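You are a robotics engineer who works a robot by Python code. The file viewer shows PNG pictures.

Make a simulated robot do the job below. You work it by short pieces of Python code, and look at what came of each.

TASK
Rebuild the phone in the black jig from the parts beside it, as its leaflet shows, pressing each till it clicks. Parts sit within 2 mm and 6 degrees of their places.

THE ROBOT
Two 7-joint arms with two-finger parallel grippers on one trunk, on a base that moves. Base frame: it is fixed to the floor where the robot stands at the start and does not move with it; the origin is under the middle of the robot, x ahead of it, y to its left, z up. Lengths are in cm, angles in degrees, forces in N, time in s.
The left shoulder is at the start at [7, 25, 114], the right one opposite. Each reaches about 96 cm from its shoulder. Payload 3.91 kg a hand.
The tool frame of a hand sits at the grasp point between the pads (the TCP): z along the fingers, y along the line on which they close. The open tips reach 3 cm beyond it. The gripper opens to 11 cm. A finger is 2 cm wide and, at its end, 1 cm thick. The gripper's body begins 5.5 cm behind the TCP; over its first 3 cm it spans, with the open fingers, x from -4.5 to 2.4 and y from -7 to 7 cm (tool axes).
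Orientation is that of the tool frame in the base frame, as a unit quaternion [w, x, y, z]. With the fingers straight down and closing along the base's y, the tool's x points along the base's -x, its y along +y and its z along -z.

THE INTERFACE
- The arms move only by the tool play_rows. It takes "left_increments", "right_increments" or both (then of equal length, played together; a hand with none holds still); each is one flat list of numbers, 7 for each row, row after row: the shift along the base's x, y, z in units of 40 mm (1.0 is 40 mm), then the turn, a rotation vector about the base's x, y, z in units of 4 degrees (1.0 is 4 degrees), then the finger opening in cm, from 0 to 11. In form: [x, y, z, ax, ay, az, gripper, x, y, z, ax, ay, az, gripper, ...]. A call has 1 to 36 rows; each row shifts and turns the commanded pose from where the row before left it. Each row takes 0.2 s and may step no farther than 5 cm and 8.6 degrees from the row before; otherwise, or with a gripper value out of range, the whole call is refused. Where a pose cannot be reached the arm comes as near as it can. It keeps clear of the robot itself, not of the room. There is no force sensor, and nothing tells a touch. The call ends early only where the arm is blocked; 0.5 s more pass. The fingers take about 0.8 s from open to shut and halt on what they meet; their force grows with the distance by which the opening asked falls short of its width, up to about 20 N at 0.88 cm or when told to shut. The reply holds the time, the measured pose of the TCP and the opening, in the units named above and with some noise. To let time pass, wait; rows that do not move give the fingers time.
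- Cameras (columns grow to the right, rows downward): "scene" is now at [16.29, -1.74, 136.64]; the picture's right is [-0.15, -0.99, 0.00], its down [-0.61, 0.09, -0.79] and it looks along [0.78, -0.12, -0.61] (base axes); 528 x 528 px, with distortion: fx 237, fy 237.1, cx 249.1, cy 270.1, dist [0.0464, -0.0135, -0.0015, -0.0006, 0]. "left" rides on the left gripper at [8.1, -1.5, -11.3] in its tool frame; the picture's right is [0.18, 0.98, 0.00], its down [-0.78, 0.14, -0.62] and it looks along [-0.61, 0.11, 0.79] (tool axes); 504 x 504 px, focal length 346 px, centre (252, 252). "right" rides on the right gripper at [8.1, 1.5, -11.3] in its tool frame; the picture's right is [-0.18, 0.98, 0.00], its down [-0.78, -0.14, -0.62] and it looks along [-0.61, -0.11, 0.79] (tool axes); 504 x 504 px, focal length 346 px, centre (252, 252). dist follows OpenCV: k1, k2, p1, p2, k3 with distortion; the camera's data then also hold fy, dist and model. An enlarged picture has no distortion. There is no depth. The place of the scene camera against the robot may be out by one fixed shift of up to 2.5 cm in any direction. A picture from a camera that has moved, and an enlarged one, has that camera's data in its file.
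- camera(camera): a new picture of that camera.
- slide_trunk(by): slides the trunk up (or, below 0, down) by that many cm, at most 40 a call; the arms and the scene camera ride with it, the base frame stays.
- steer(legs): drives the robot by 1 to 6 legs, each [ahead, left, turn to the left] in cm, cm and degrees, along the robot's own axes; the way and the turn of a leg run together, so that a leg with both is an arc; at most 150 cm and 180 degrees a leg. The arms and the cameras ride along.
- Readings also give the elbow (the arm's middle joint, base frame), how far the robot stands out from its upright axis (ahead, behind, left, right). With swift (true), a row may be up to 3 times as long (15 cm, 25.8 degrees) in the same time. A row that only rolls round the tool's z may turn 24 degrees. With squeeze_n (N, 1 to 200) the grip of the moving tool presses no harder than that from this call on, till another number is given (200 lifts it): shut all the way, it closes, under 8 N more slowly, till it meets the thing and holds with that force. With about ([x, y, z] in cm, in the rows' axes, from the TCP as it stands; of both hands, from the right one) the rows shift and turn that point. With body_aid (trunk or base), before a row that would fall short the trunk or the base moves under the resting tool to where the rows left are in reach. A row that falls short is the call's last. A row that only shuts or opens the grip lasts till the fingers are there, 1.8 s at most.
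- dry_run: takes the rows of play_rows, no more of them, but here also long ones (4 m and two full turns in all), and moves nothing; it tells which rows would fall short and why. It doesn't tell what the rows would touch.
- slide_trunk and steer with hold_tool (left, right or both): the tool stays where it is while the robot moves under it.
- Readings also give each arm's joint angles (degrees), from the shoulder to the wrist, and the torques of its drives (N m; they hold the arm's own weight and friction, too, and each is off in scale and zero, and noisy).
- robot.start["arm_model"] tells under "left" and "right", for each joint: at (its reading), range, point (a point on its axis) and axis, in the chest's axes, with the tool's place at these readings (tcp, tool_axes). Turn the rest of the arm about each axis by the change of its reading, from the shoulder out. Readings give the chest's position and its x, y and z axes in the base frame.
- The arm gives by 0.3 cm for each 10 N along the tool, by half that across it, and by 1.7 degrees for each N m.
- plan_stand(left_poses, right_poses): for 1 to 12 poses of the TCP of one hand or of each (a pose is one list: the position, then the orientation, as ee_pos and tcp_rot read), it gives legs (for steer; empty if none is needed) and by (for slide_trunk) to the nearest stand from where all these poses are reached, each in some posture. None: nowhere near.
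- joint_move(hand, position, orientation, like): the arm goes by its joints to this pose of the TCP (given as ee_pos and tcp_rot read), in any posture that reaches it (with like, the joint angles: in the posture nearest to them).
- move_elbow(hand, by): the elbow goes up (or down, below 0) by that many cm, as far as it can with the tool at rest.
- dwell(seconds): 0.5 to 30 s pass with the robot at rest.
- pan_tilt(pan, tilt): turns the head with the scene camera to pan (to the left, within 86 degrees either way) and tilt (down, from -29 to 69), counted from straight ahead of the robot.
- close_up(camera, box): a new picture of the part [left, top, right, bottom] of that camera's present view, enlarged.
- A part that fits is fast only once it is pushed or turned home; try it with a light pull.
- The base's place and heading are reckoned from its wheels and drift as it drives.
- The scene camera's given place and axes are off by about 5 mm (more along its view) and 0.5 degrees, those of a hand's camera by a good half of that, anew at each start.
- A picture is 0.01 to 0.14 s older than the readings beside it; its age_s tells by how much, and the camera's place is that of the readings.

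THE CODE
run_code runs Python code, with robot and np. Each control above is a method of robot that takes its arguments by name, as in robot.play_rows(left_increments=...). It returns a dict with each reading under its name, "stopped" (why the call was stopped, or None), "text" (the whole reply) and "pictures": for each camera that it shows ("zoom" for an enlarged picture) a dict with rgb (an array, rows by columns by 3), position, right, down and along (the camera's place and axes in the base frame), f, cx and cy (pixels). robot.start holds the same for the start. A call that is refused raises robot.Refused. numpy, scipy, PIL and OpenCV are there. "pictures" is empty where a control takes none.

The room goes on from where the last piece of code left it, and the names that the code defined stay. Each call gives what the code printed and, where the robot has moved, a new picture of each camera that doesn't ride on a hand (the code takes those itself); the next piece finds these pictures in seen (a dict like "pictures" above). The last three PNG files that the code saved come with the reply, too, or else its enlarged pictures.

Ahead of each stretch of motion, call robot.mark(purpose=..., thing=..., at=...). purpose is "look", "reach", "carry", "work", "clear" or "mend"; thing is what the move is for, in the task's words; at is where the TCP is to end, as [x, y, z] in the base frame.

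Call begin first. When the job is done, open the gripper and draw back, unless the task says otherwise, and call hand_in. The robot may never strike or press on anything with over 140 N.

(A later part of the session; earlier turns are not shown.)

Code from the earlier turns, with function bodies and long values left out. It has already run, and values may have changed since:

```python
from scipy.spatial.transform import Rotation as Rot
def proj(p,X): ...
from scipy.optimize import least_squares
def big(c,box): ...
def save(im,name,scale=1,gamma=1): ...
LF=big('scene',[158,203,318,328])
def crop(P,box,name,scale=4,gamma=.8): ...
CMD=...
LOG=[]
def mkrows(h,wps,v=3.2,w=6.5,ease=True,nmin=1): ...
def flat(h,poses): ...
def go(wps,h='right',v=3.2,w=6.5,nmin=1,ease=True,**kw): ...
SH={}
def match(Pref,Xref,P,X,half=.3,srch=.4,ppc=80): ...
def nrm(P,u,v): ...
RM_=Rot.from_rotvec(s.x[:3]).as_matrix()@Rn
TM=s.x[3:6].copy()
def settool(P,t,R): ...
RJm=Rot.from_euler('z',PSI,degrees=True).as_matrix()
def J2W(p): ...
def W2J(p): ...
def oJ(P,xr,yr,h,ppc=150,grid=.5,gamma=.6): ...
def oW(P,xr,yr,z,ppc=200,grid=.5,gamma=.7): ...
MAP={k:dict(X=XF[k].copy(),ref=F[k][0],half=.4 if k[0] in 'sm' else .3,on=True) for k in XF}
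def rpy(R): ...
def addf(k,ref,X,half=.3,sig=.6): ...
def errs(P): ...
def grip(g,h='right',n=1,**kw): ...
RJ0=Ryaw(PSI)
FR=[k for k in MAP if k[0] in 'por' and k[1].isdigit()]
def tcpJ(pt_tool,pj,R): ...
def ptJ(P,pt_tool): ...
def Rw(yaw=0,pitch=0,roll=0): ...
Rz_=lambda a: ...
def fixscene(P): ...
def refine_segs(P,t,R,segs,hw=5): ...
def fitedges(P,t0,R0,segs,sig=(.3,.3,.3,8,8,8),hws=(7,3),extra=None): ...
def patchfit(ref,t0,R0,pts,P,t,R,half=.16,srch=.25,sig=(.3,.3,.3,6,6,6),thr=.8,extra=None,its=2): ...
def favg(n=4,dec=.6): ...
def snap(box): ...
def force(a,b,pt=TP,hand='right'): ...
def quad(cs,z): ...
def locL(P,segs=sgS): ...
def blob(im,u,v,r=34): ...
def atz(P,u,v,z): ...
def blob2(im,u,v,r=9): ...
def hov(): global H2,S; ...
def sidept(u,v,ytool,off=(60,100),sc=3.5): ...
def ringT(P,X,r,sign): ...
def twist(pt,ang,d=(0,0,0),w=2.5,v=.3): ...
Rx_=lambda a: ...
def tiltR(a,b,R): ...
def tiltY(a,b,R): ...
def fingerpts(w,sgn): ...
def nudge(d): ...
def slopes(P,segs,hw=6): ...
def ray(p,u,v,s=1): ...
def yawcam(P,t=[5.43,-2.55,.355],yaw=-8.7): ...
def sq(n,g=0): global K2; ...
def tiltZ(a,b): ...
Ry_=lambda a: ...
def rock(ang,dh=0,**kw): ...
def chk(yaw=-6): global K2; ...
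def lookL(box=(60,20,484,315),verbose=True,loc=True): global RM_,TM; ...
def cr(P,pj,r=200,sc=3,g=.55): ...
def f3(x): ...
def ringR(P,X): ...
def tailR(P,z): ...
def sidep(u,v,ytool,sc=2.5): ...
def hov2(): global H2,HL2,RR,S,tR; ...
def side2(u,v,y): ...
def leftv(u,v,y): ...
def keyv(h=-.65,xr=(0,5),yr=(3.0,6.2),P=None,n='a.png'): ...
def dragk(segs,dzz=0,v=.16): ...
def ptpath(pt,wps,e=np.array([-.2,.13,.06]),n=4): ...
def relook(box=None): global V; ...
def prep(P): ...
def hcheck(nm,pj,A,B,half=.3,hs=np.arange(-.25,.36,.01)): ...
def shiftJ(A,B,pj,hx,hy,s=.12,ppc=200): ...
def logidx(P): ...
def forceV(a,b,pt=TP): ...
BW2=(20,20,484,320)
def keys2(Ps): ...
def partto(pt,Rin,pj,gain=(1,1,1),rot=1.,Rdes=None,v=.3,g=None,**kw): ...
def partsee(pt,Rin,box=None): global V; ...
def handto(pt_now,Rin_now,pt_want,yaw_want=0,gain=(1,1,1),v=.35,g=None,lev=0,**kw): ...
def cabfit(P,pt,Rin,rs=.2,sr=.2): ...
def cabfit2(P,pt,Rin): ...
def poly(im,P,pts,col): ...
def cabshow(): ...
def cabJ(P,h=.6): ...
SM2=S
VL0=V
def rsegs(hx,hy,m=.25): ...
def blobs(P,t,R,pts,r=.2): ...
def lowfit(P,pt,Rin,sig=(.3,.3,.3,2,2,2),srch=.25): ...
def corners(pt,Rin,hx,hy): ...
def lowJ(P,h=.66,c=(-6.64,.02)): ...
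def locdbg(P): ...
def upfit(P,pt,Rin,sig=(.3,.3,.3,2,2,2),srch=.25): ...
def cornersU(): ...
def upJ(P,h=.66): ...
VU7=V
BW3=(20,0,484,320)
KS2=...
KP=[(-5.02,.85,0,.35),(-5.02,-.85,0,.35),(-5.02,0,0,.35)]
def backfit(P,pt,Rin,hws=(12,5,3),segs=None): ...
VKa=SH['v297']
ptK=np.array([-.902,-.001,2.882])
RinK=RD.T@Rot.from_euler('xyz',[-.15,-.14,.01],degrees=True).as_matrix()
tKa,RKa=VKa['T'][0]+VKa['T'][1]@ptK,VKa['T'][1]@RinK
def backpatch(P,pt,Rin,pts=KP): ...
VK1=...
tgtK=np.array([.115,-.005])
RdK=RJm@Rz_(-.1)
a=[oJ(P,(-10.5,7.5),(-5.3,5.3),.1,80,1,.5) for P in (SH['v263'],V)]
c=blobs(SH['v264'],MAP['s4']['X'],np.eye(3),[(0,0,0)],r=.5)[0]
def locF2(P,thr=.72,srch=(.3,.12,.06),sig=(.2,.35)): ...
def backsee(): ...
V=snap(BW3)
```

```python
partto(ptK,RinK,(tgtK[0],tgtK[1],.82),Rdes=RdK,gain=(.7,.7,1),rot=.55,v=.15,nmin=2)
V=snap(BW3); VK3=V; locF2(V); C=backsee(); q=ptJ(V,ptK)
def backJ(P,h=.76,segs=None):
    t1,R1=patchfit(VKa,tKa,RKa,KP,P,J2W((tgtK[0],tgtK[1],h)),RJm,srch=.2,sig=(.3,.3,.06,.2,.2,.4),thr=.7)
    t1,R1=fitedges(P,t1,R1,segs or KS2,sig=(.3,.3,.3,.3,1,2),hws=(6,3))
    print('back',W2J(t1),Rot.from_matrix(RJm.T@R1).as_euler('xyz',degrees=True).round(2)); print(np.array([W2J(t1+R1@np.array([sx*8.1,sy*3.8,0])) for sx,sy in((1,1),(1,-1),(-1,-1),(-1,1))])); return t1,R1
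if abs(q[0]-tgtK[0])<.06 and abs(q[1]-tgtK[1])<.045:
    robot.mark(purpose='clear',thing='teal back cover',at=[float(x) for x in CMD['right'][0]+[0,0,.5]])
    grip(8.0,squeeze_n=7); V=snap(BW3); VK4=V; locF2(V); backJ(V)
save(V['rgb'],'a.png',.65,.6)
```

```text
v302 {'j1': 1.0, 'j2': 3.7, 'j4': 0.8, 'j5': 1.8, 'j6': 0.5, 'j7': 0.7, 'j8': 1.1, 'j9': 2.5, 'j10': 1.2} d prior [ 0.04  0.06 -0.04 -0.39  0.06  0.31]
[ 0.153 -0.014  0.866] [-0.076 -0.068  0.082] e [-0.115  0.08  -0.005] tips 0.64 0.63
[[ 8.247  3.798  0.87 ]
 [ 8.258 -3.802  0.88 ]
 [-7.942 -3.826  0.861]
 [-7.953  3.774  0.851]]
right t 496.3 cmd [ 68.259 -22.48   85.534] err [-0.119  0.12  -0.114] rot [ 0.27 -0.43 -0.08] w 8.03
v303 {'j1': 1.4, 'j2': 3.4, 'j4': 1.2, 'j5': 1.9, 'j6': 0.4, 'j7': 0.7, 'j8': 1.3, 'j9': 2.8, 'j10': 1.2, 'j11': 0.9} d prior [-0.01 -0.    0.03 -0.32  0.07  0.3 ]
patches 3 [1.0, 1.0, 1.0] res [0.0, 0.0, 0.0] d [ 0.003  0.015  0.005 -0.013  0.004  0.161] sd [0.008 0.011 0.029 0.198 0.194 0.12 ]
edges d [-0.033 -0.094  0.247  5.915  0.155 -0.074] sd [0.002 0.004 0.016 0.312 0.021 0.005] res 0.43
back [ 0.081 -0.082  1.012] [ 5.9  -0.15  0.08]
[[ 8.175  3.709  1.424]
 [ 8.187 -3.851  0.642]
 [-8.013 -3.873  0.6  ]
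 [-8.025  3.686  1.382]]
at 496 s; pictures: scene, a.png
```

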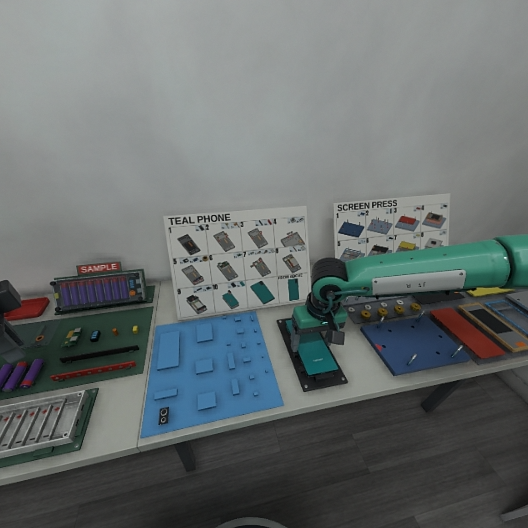

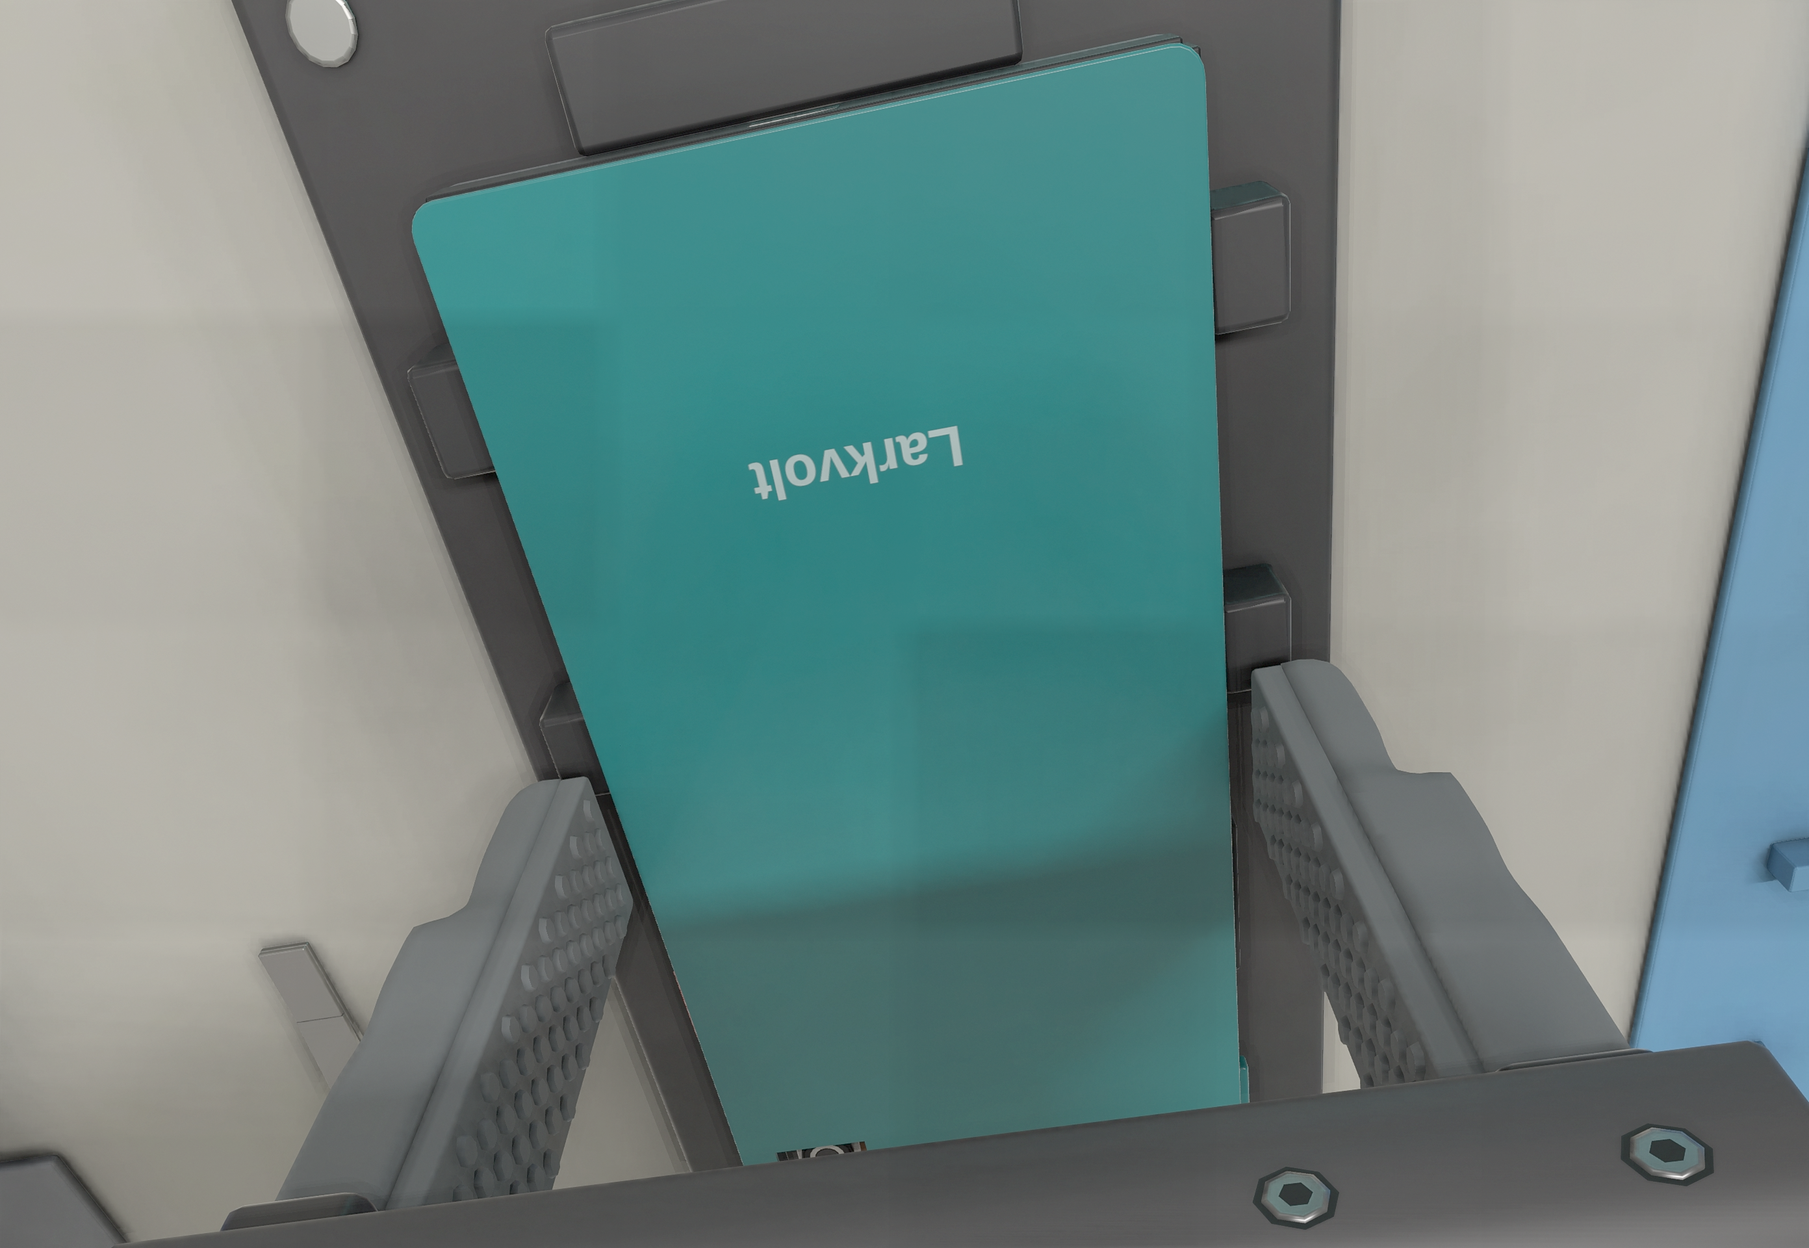

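```python
def backJ(P,h=.76):
    t1,R1=patchfit(VKa,tKa,RKa,KP,P,J2W((tgtK[0],tgtK[1],h)),RJm,srch=.2,sig=(.3,.3,.06,.2,.2,.4),thr=.7)
    t1,R1=fitedges(P,t1,R1,KS2[1:],sig=(.002,.3,.3,.01,1,2),hws=(4,2))
    print('back',W2J(t1),Rot.from_matrix(RJm.T@R1).as_euler('xyz',degrees=True).round(2)); print(np.array([W2J(t1+R1@np.array([sx*8.1,sy*3.8,0])) for sx,sy in((1,1),(1,-1),(-1,-1),(-1,1))])); return t1,R1
backJ(V)
a=oJ(V,(-8.4,-7.2),(-4.2,4.2),.77,220,.25,.5); b=oJ(V,(-8.4,-7.2),(-4.2,4.2),.565,220,.25,.5); c=oJ(V,(4.2,5.4),(-4.2,4.2),.77,220,.25,.5); d=oJ(V,(1.6,2.8),(-4.2,4.2),.77,220,.25,.5)
save(np.vstack([c,d,a,b]),'a.png')
```

```text
patches 3 [1.0, 1.0, 1.0] res [0.0, 0.0, 0.0] d [ 0.003  0.015  0.005 -0.013  0.004  0.161] sd [0.008 0.011 0.029 0.198 0.194 0.12 ]
edges d [ 0.    -0.01   0.031 -0.    -0.162 -0.081] sd [0.002 0.    0.001 0.01  0.016 0.004] res 0.17
back [ 0.118 -0.     0.795] [-0.02 -0.16  0.08]
[[ 8.213  3.811  0.816]
 [ 8.223 -3.789  0.819]
 [-7.977 -3.812  0.775]
 [-7.987  3.788  0.772]]
at 496 s; pictures: a.png
```

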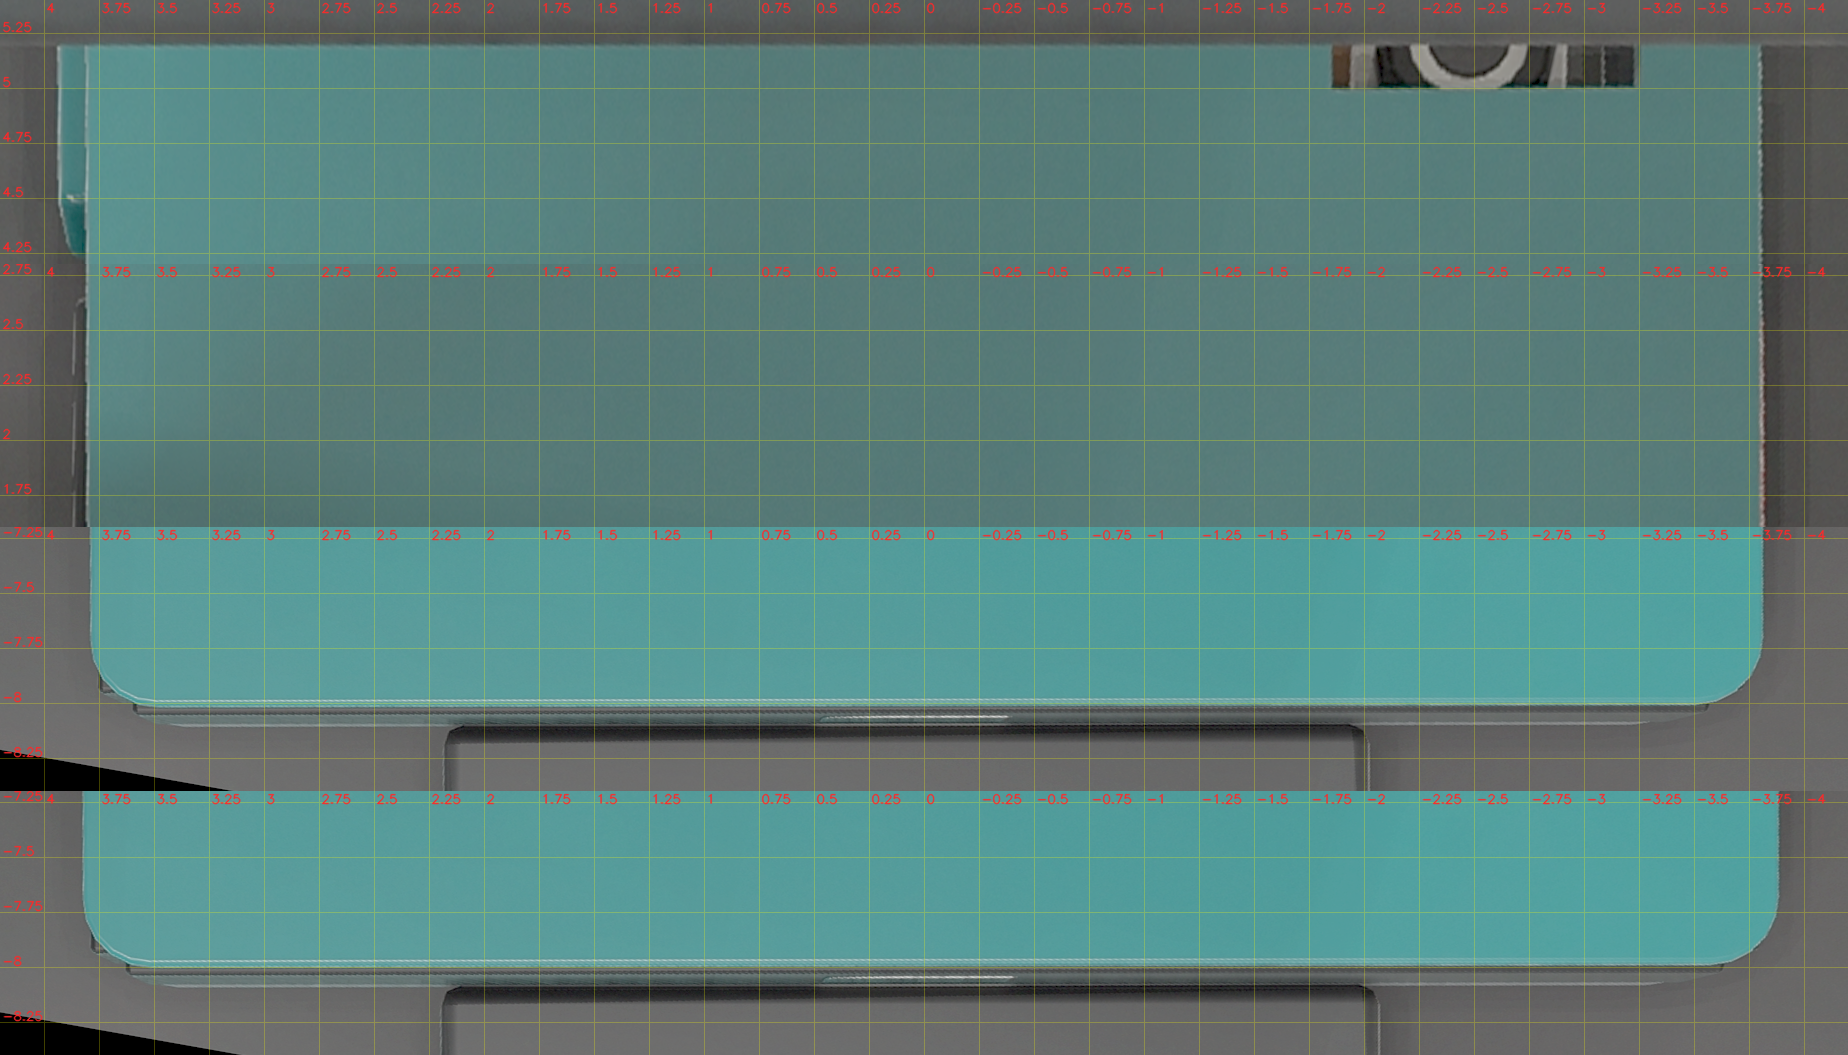

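```python
robot.mark(purpose='work',thing='teal back cover',at=[float(x) for x in J2W((.1,0,3.76))])
e,Re=favg(3); print(e); p0=CMD['right'][0].copy(); R=CMD['right'][1]
up=J2W(tcpJ([0,0,3.115],[0.,0,1.2],RJ0))-e
go([(p0+[0,0,.5],None,8.0),(up,None,6.)],v=.7,quiet=True); grip(0,squeeze_n=20,quiet=True); i0=len(LOG)-1
V=snap(BW3); VK5=V; locF2(V); print('tip',ptJ(V,[0,0,3.115]),'e',errs(V)[0])
h=ptJ(V,[0,0,3.115])[2]
go([(CMD['right'][0]+[-.02,0,.645-h-.8],None,None)],v=.3,quiet=True)
V=snap(BW3); VK6=V; locF2(V); print('tip',ptJ(V,[0,0,3.115]),'e',errs(V)[0]); force(i0,len(LOG)-1)
KS2b=KS2; backJ(VK5); backJ(V,.65)
save(V['rgb'],'a.png',.65,.6)
```

```text
[-0.128  0.102 -0.051]
v304 {'j1': 0.6, 'j2': 3.8, 'j3': 1.1, 'j4': 0.6, 'j5': 2.8, 'j6': 0.7, 'j7': 0.7, 'j8': 1.2} d prior [ 0.07 -0.02  0.07 -0.12  0.06  0.31]
tip [-0.014 -0.011  1.183] e [-0.143  0.091 -0.068]
v305 {'j1': 0.8, 'j3': 1.2, 'j4': 0.5, 'j5': 2.0, 'j6': 1.1, 'j7': 1.3, 'j8': 2.3, 'K1': 3.0} d prior [-0.03 -0.06 -0.06  0.   -0.14  0.3 ]
tip [-0.032  0.001  0.658] e [-0.16   0.101  0.745]
499.7 [-8.3  -2.25 -4.44 -0.68 -0.31 -0.92  0.08] F [-3.1 -3.8 20.1] res [-0.63 -0.82  0.8   0.03 -0.05  0.08  0.08]
patches 3 [1.0, 1.0, 1.0] res [0.0, 0.0, 0.0] d [-0.006  0.023 -0.002 -0.009 -0.002  0.162] sd [0.007 0.011 0.03  0.198 0.194 0.117]
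edges d [ 0.    -0.009  0.03  -0.    -0.134 -0.067] sd [0.002 0.    0.001 0.01  0.016 0.004] res 0.13
back [0.11  0.009 0.789] [-0.02 -0.14  0.1 ]
[[ 8.204  3.823  0.807]
 [ 8.216 -3.777  0.809]
 [-7.984 -3.804  0.771]
 [-7.996  3.796  0.769]]
patches 3 [1.0, 1.0, 1.0] res [0.0, 0.0, 0.0] d [-0.021  0.03  -0.014 -0.005 -0.014  0.157] sd [0.007 0.01  0.029 0.198 0.194 0.115]
edges d [-0.    -0.005  0.047  0.    -0.37  -0.042] sd [0.002 0.    0.001 0.01  0.015 0.004] res 0.12
back [0.096 0.021 0.683] [-0.03 -0.38  0.12]
[[ 8.188  3.837  0.736]
 [ 8.203 -3.763  0.739]
 [-7.997 -3.795  0.631]
 [-8.012  3.805  0.627]]
at 500 s; pictures: scene, a.png
```

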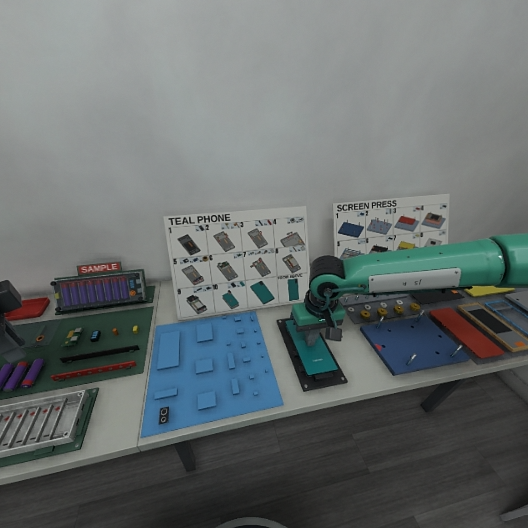

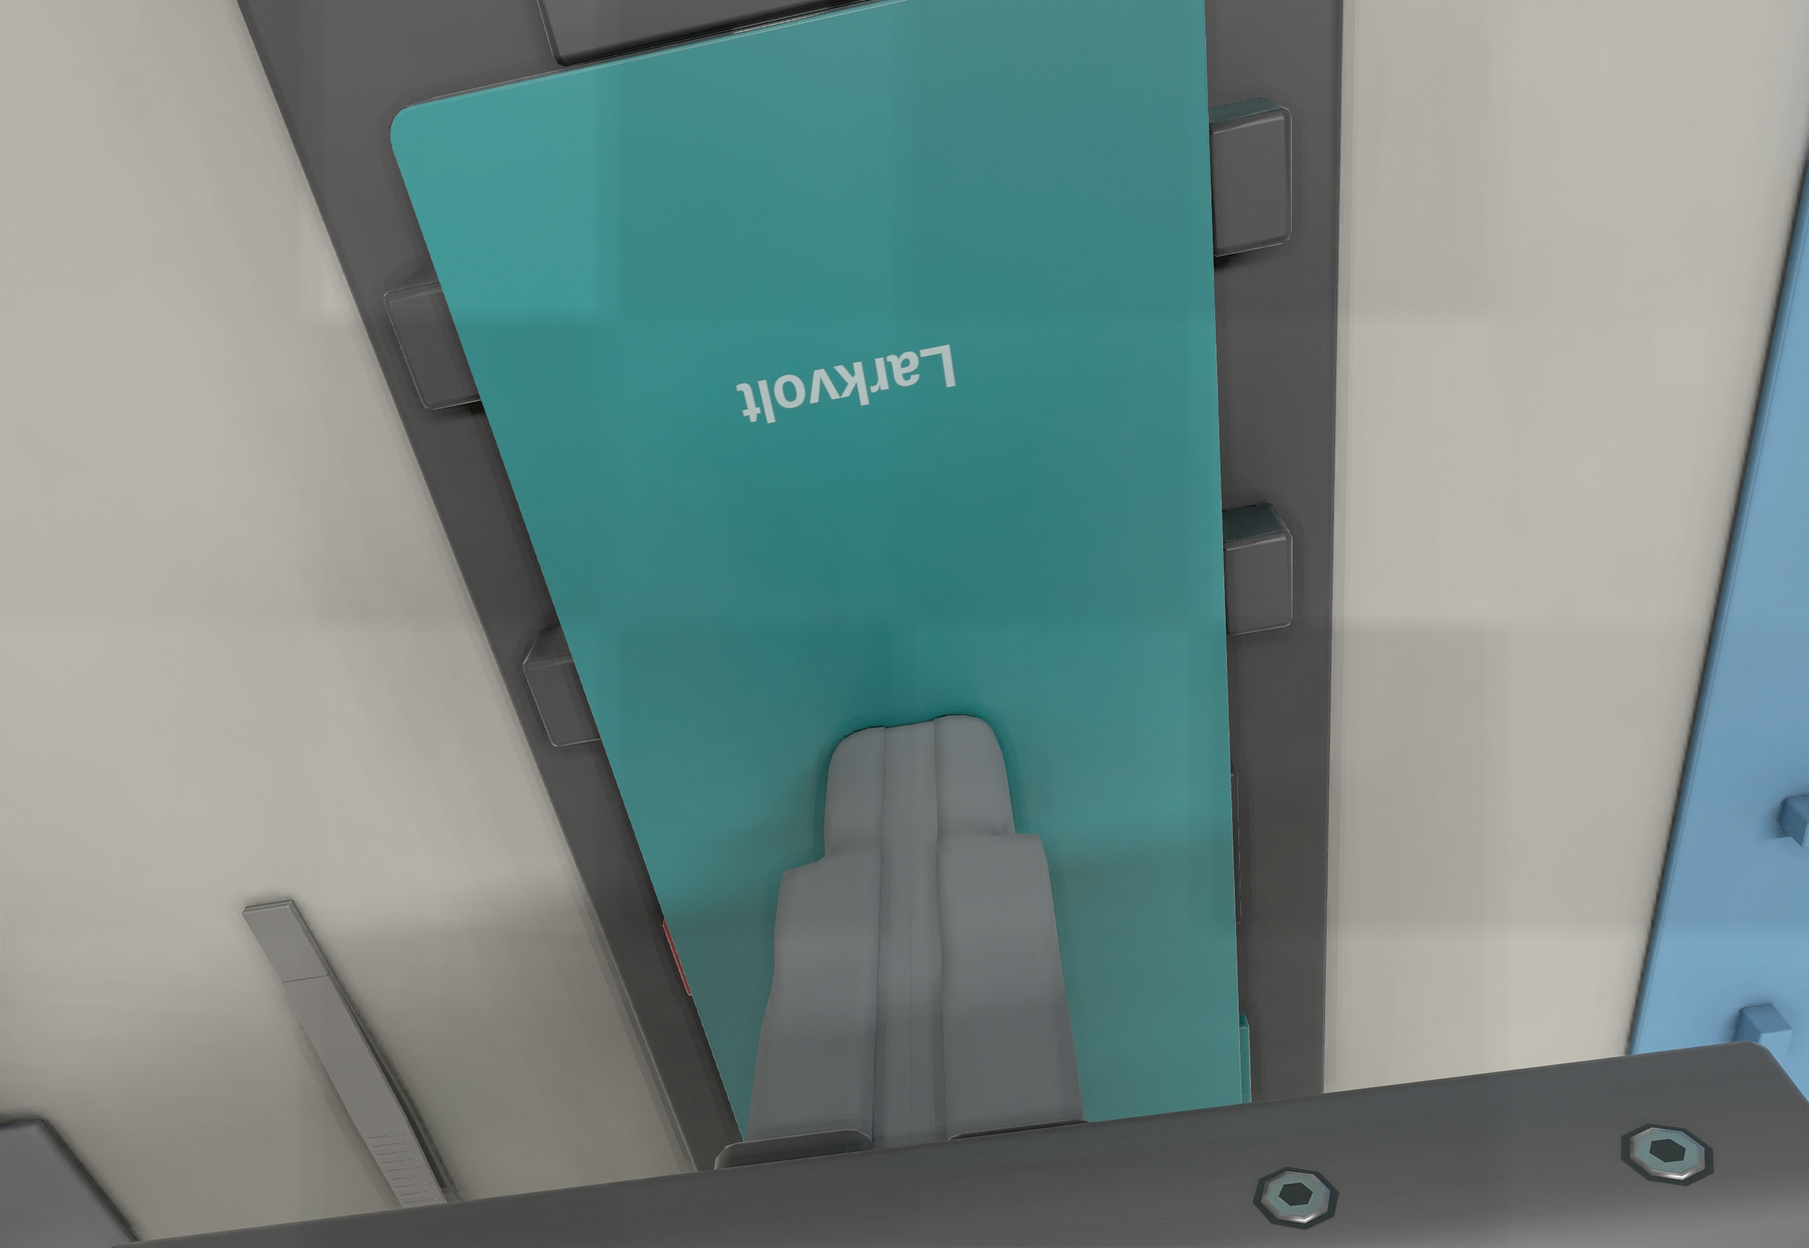

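```python
p0=CMD['right'][0].copy()
robot.mark(purpose='clear',thing='teal back cover',at=[float(x) for x in p0+[0,1.0,4.6]])
go([(p0+[0,0,1.4],None,0),(p0+[0,1.0,4.6],None,2.6)],v=1.4,squeeze_n=20)
V=snap(BW3); VK7=V; locF2(V); backJ(V,.65)
save(V['rgb'],'a.png',.65,.6)
```

```text
right t 501.0 cmd [ 68.996 -21.447  89.408] err [-0.096 -0.013 -0.018] rot [-0.19 -0.21  0.03] w 2.58
v306 {'j1': 0.4, 'j2': 2.3, 'j3': 0.7, 'j4': 0.0, 'j5': 2.1, 'j6': 0.2, 'j7': 0.9, 'j8': 1.1} d prior [-0.08  0.07 -0.08 -0.17 -0.06  0.16]
patches 3 [1.0, 1.0, 1.0] res [0.1, 0.1, 0.0] d [-0.017  0.006 -0.032  0.01  -0.029  0.118] sd [0.008 0.013 0.039 0.198 0.197 0.133]
edges d [-0.    -0.001 -0.038 -0.     0.58  -0.017] sd [0.002 0.001 0.004 0.01  0.049 0.01 ] res 0.90
back [0.099 0.001 0.58 ] [0.04 0.55 0.1 ]
[[ 8.192  3.815  0.505]
 [ 8.205 -3.785  0.499]
 [-7.994 -3.814  0.655]
 [-8.008  3.786  0.66 ]]
at 501 s; pictures: scene, a.png
```

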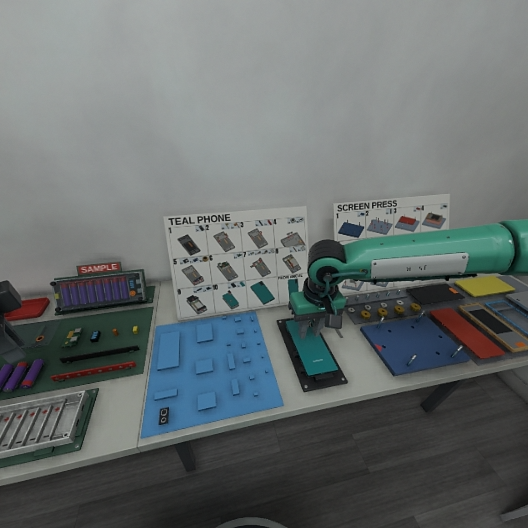

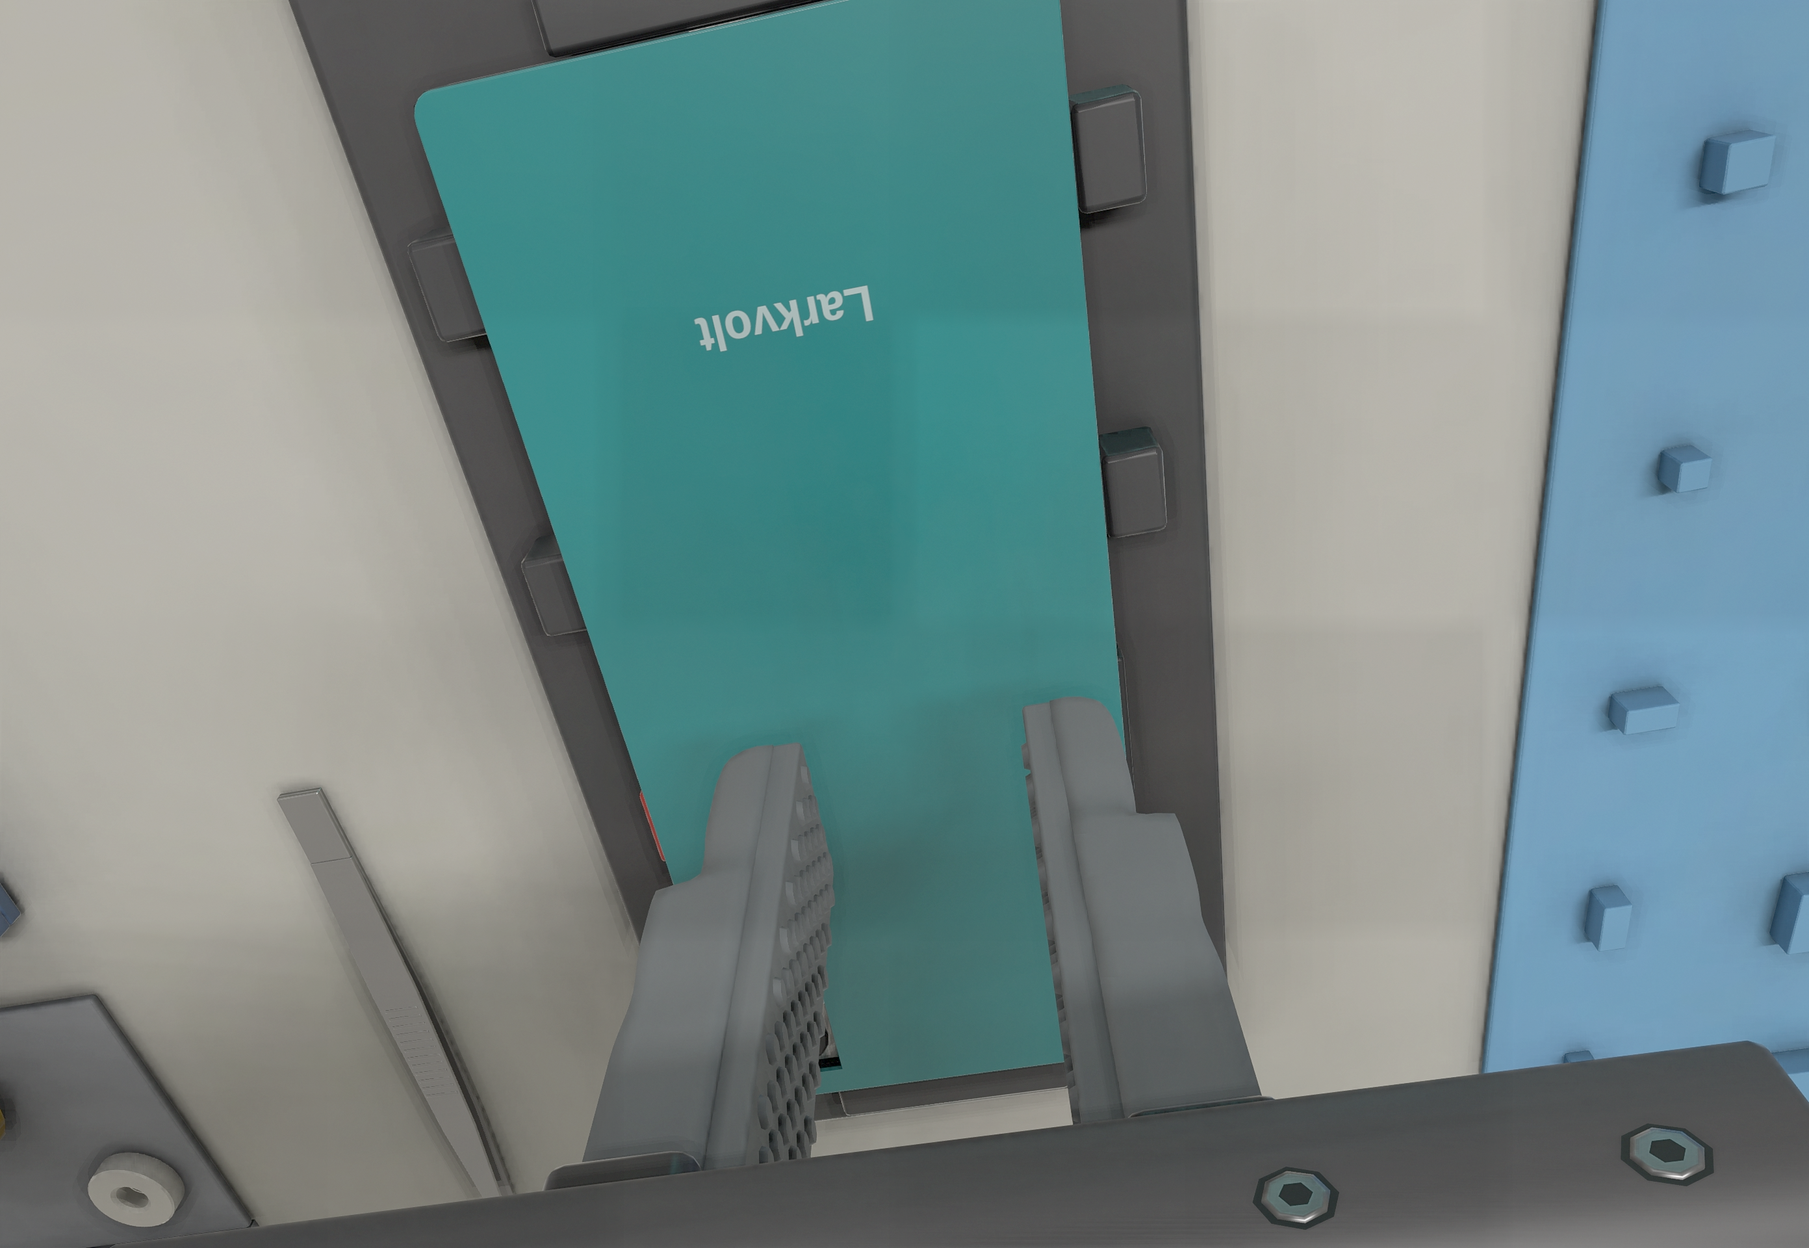

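```python
for P in (VK5,VK6,VK7):
    r=refine_segs(P,J2W((.11,0,.645)),RJm,[((-7.4,3.8,0),(-3.5,3.8,0)),((-7.4,-3.8,0),(-3.5,-3.8,0)),((-3.5,3.8,0),(0,3.8,0)),((-3.5,-3.8,0),(0,-3.8,0))],hw=8)
    H=W2J(np.array(P['position']))[2]-.645
    print(P['name'],[round(.645+H*(1-7.6/(r[i][j][1]-r[i+1][j][1])),3) for i in(0,2) for j in(0,1)])
a=oJ(V,(6.8,10),(-3,3),.645,200,.25,.5); b=oJ(VU7,(6.8,10),(-3,3),.1,200,.25,.5); c=oJ(V,(6.8,10),(-3,3),.1,200,.25,.5)
save(np.vstack([a,c,b]),'a.png')
S=big('scene',[295,355,350,395]); save(S['rgb'],'b.png',4,.55)
```

```text
v304 [np.float64(0.771), np.float64(0.783), np.float64(0.781), np.float64(0.787)]
v305 [np.float64(0.634), np.float64(0.661), np.float64(0.664), np.float64(0.676)]
v306 [np.float64(0.619), np.float64(0.637), np.float64(0.641), np.float64(0.654)]
at 501 s; pictures: a.png
```

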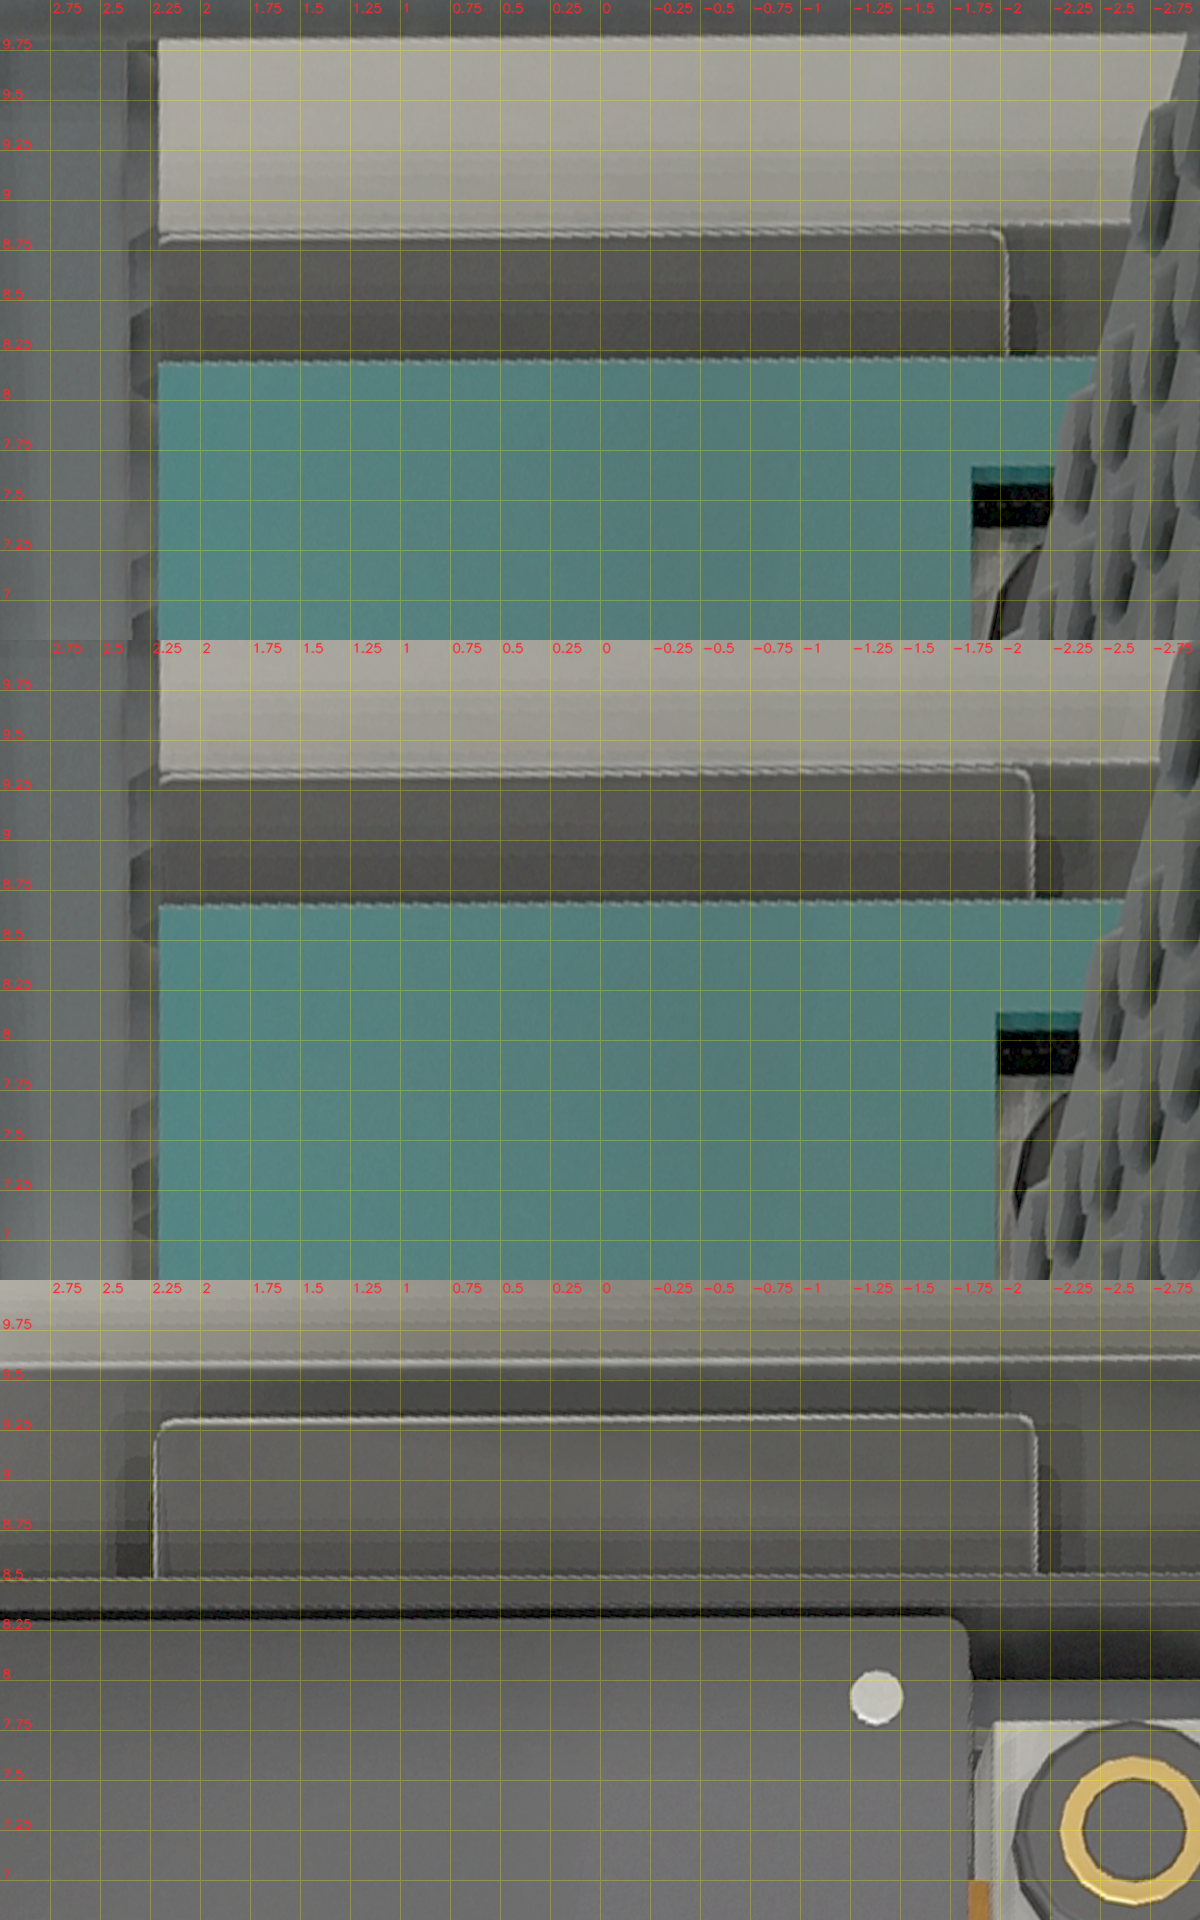

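```python
save(np.hstack([oW(VL0,(55.8,59.8),(11.5,14.3),81.0,300,.25,.5),oW(SM2,(55.8,59.8),(11.5,14.3),81.0,300,.25,.5)]),'a.png')
S=fixscene(big('scene',[215,262,315,315])); print(S['rgb'].shape)
crop(LF,(330,480,600,690),'lf.png',5)
```

```text
(528, 599, 3)
at 501 s; pictures: a.png, lf.png
```

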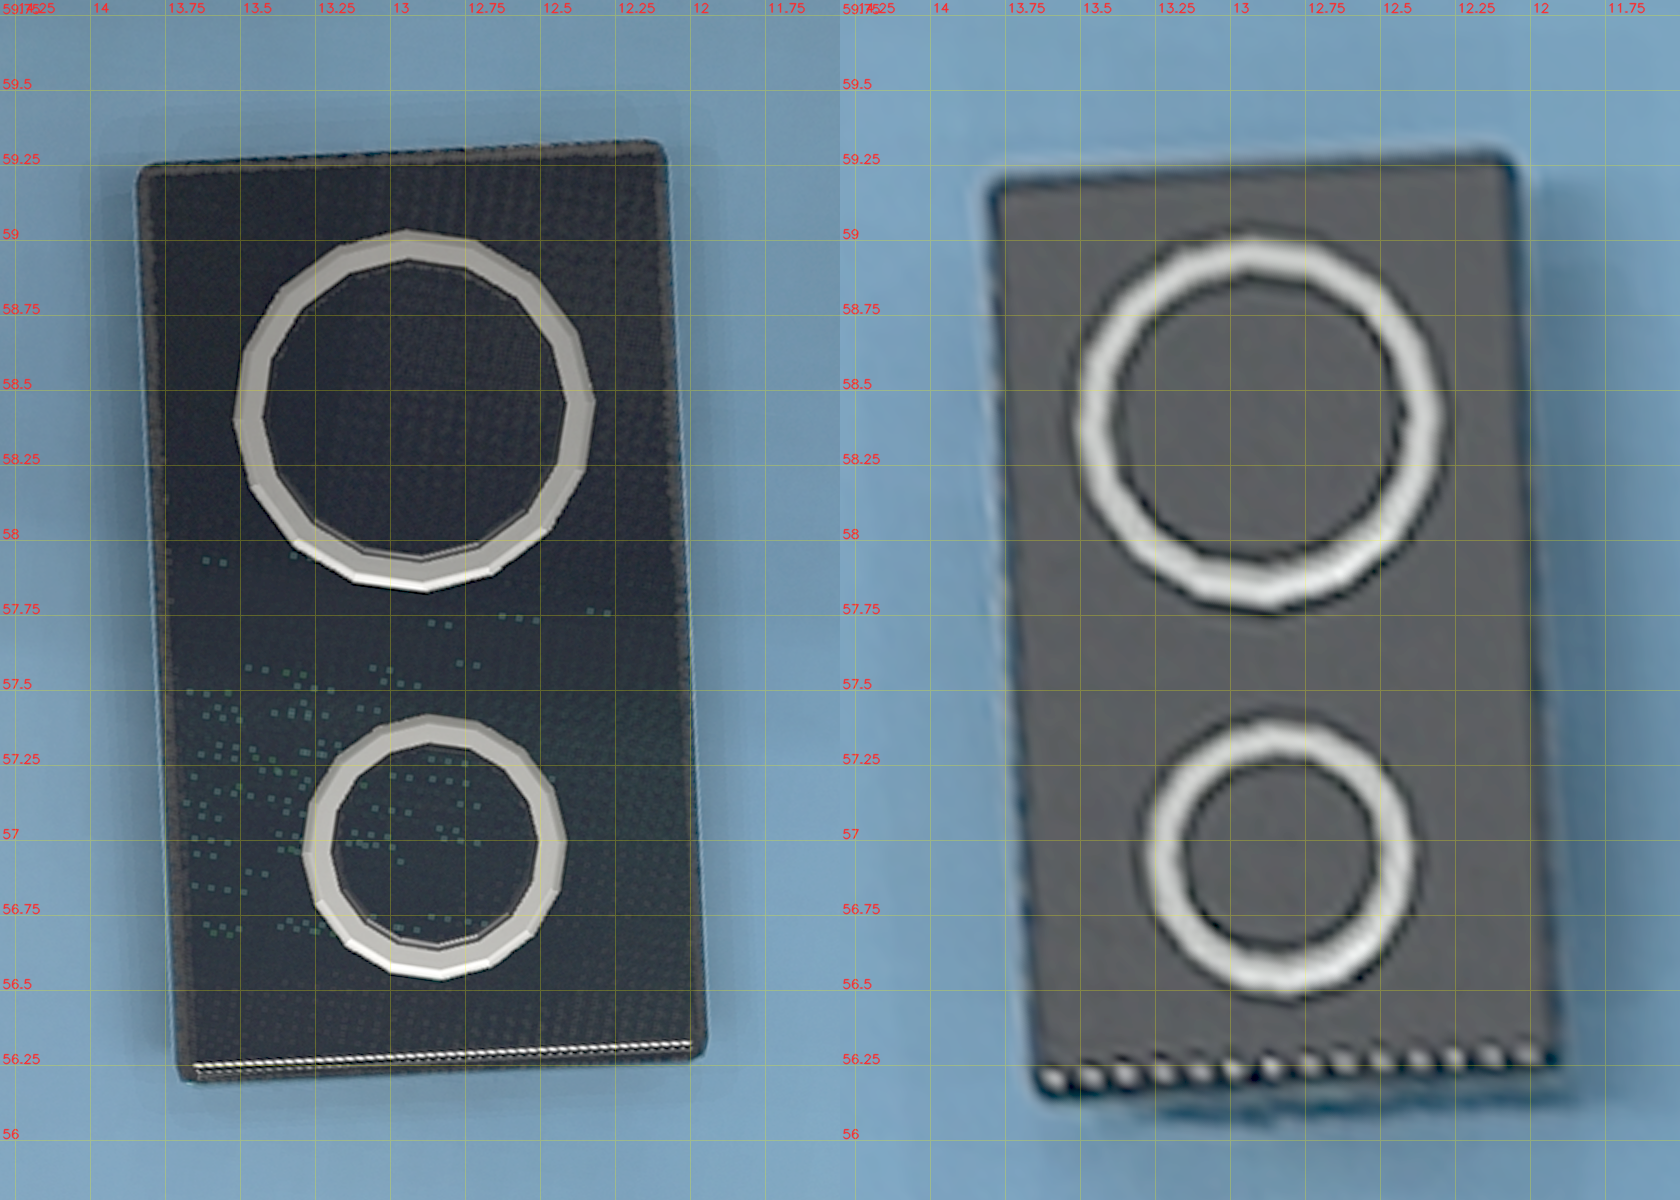

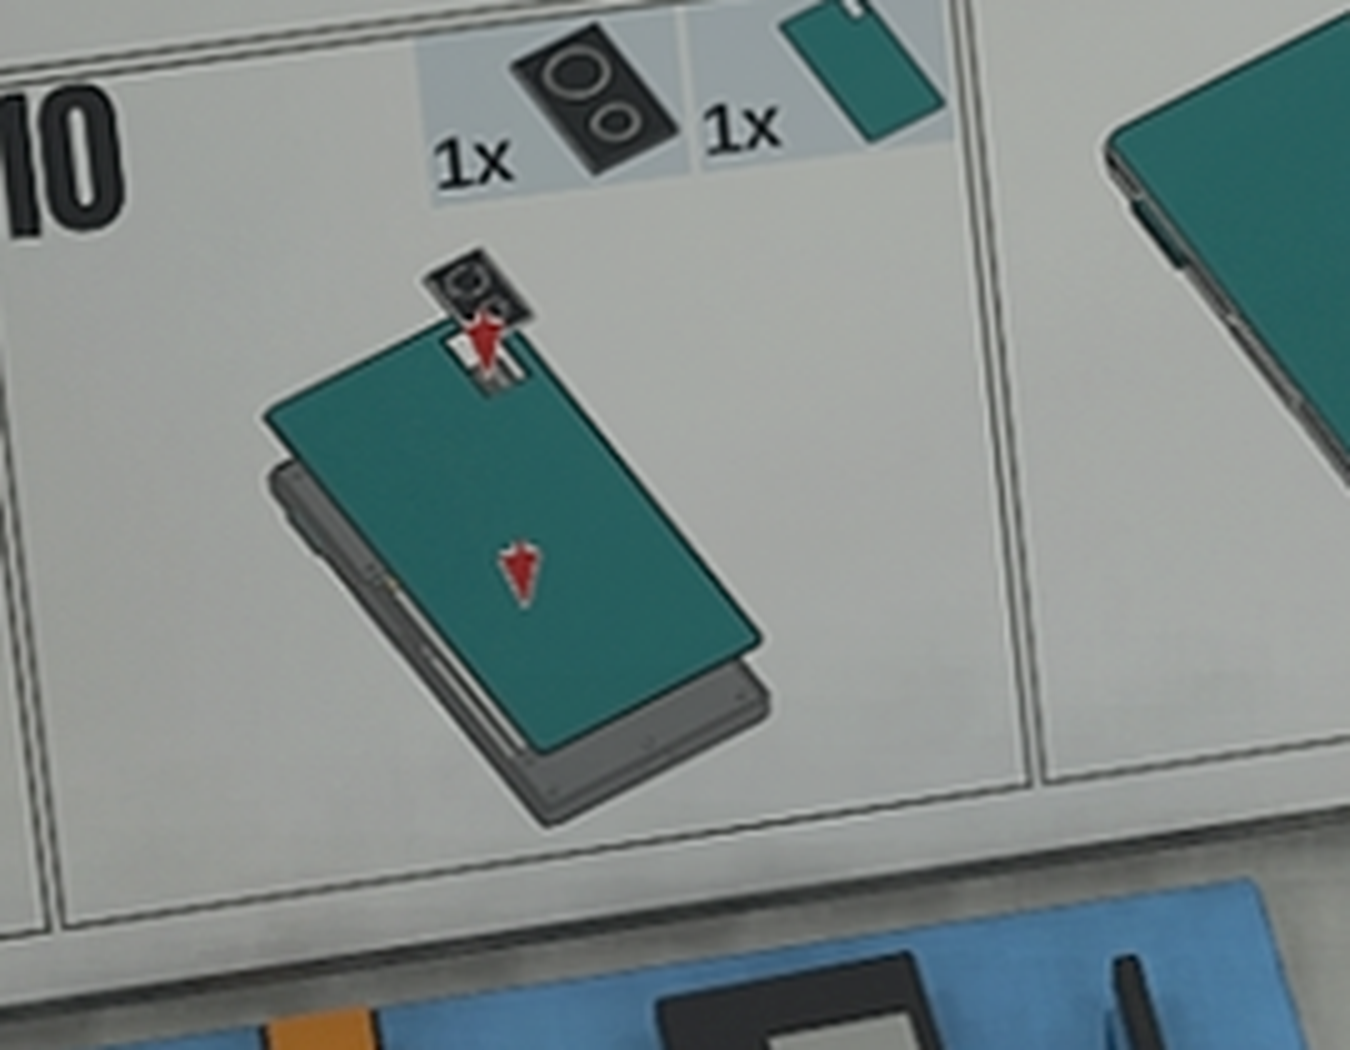

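```python
R=Rw(2.75); p=np.array([57.77+.03,12.9-.04,80.97+3.115+1.05]); p0=CMD['right'][0].copy()
wp=[(p0+(p-p0)*.88+[0,0,1.5],R,2.5),(p,R,2.5)]
print(robot.dry_run(right_increments=flat('right',mkrows('right',wp)))['text'][:300])
robot.mark(purpose='reach',thing='camera glass',at=[57.77,12.9,83.88])
go(wp)
V=snap(BW2); VG0=V; print(V['T'][0],V['tcp'][0],rpy(V['T'][1]))
tG=np.array([57.77,12.9,80.97]); RG=Rz_(2.7)
save(np.hstack([oW(VL0,(55.8,59.8),(11.5,14.3),80.97,300,.25,.5),oW(V,(55.8,59.8),(11.5,14.3),80.97,300,.25,.5)]),'a.png')
save(V['rgb'],'b.png',.5,.7)
```

```text
every row is in reach
right t 504.0 cmd [57.8   12.86  85.135] err [ 0.09   0.22  -0.055] rot [-0.11 -0.12 -0.34] w 2.58
[57.89 13.08 85.08] [57.89 13.08 85.08] [-0.12 -0.11  2.41]
at 504 s; pictures: scene, a.png, b.png
```

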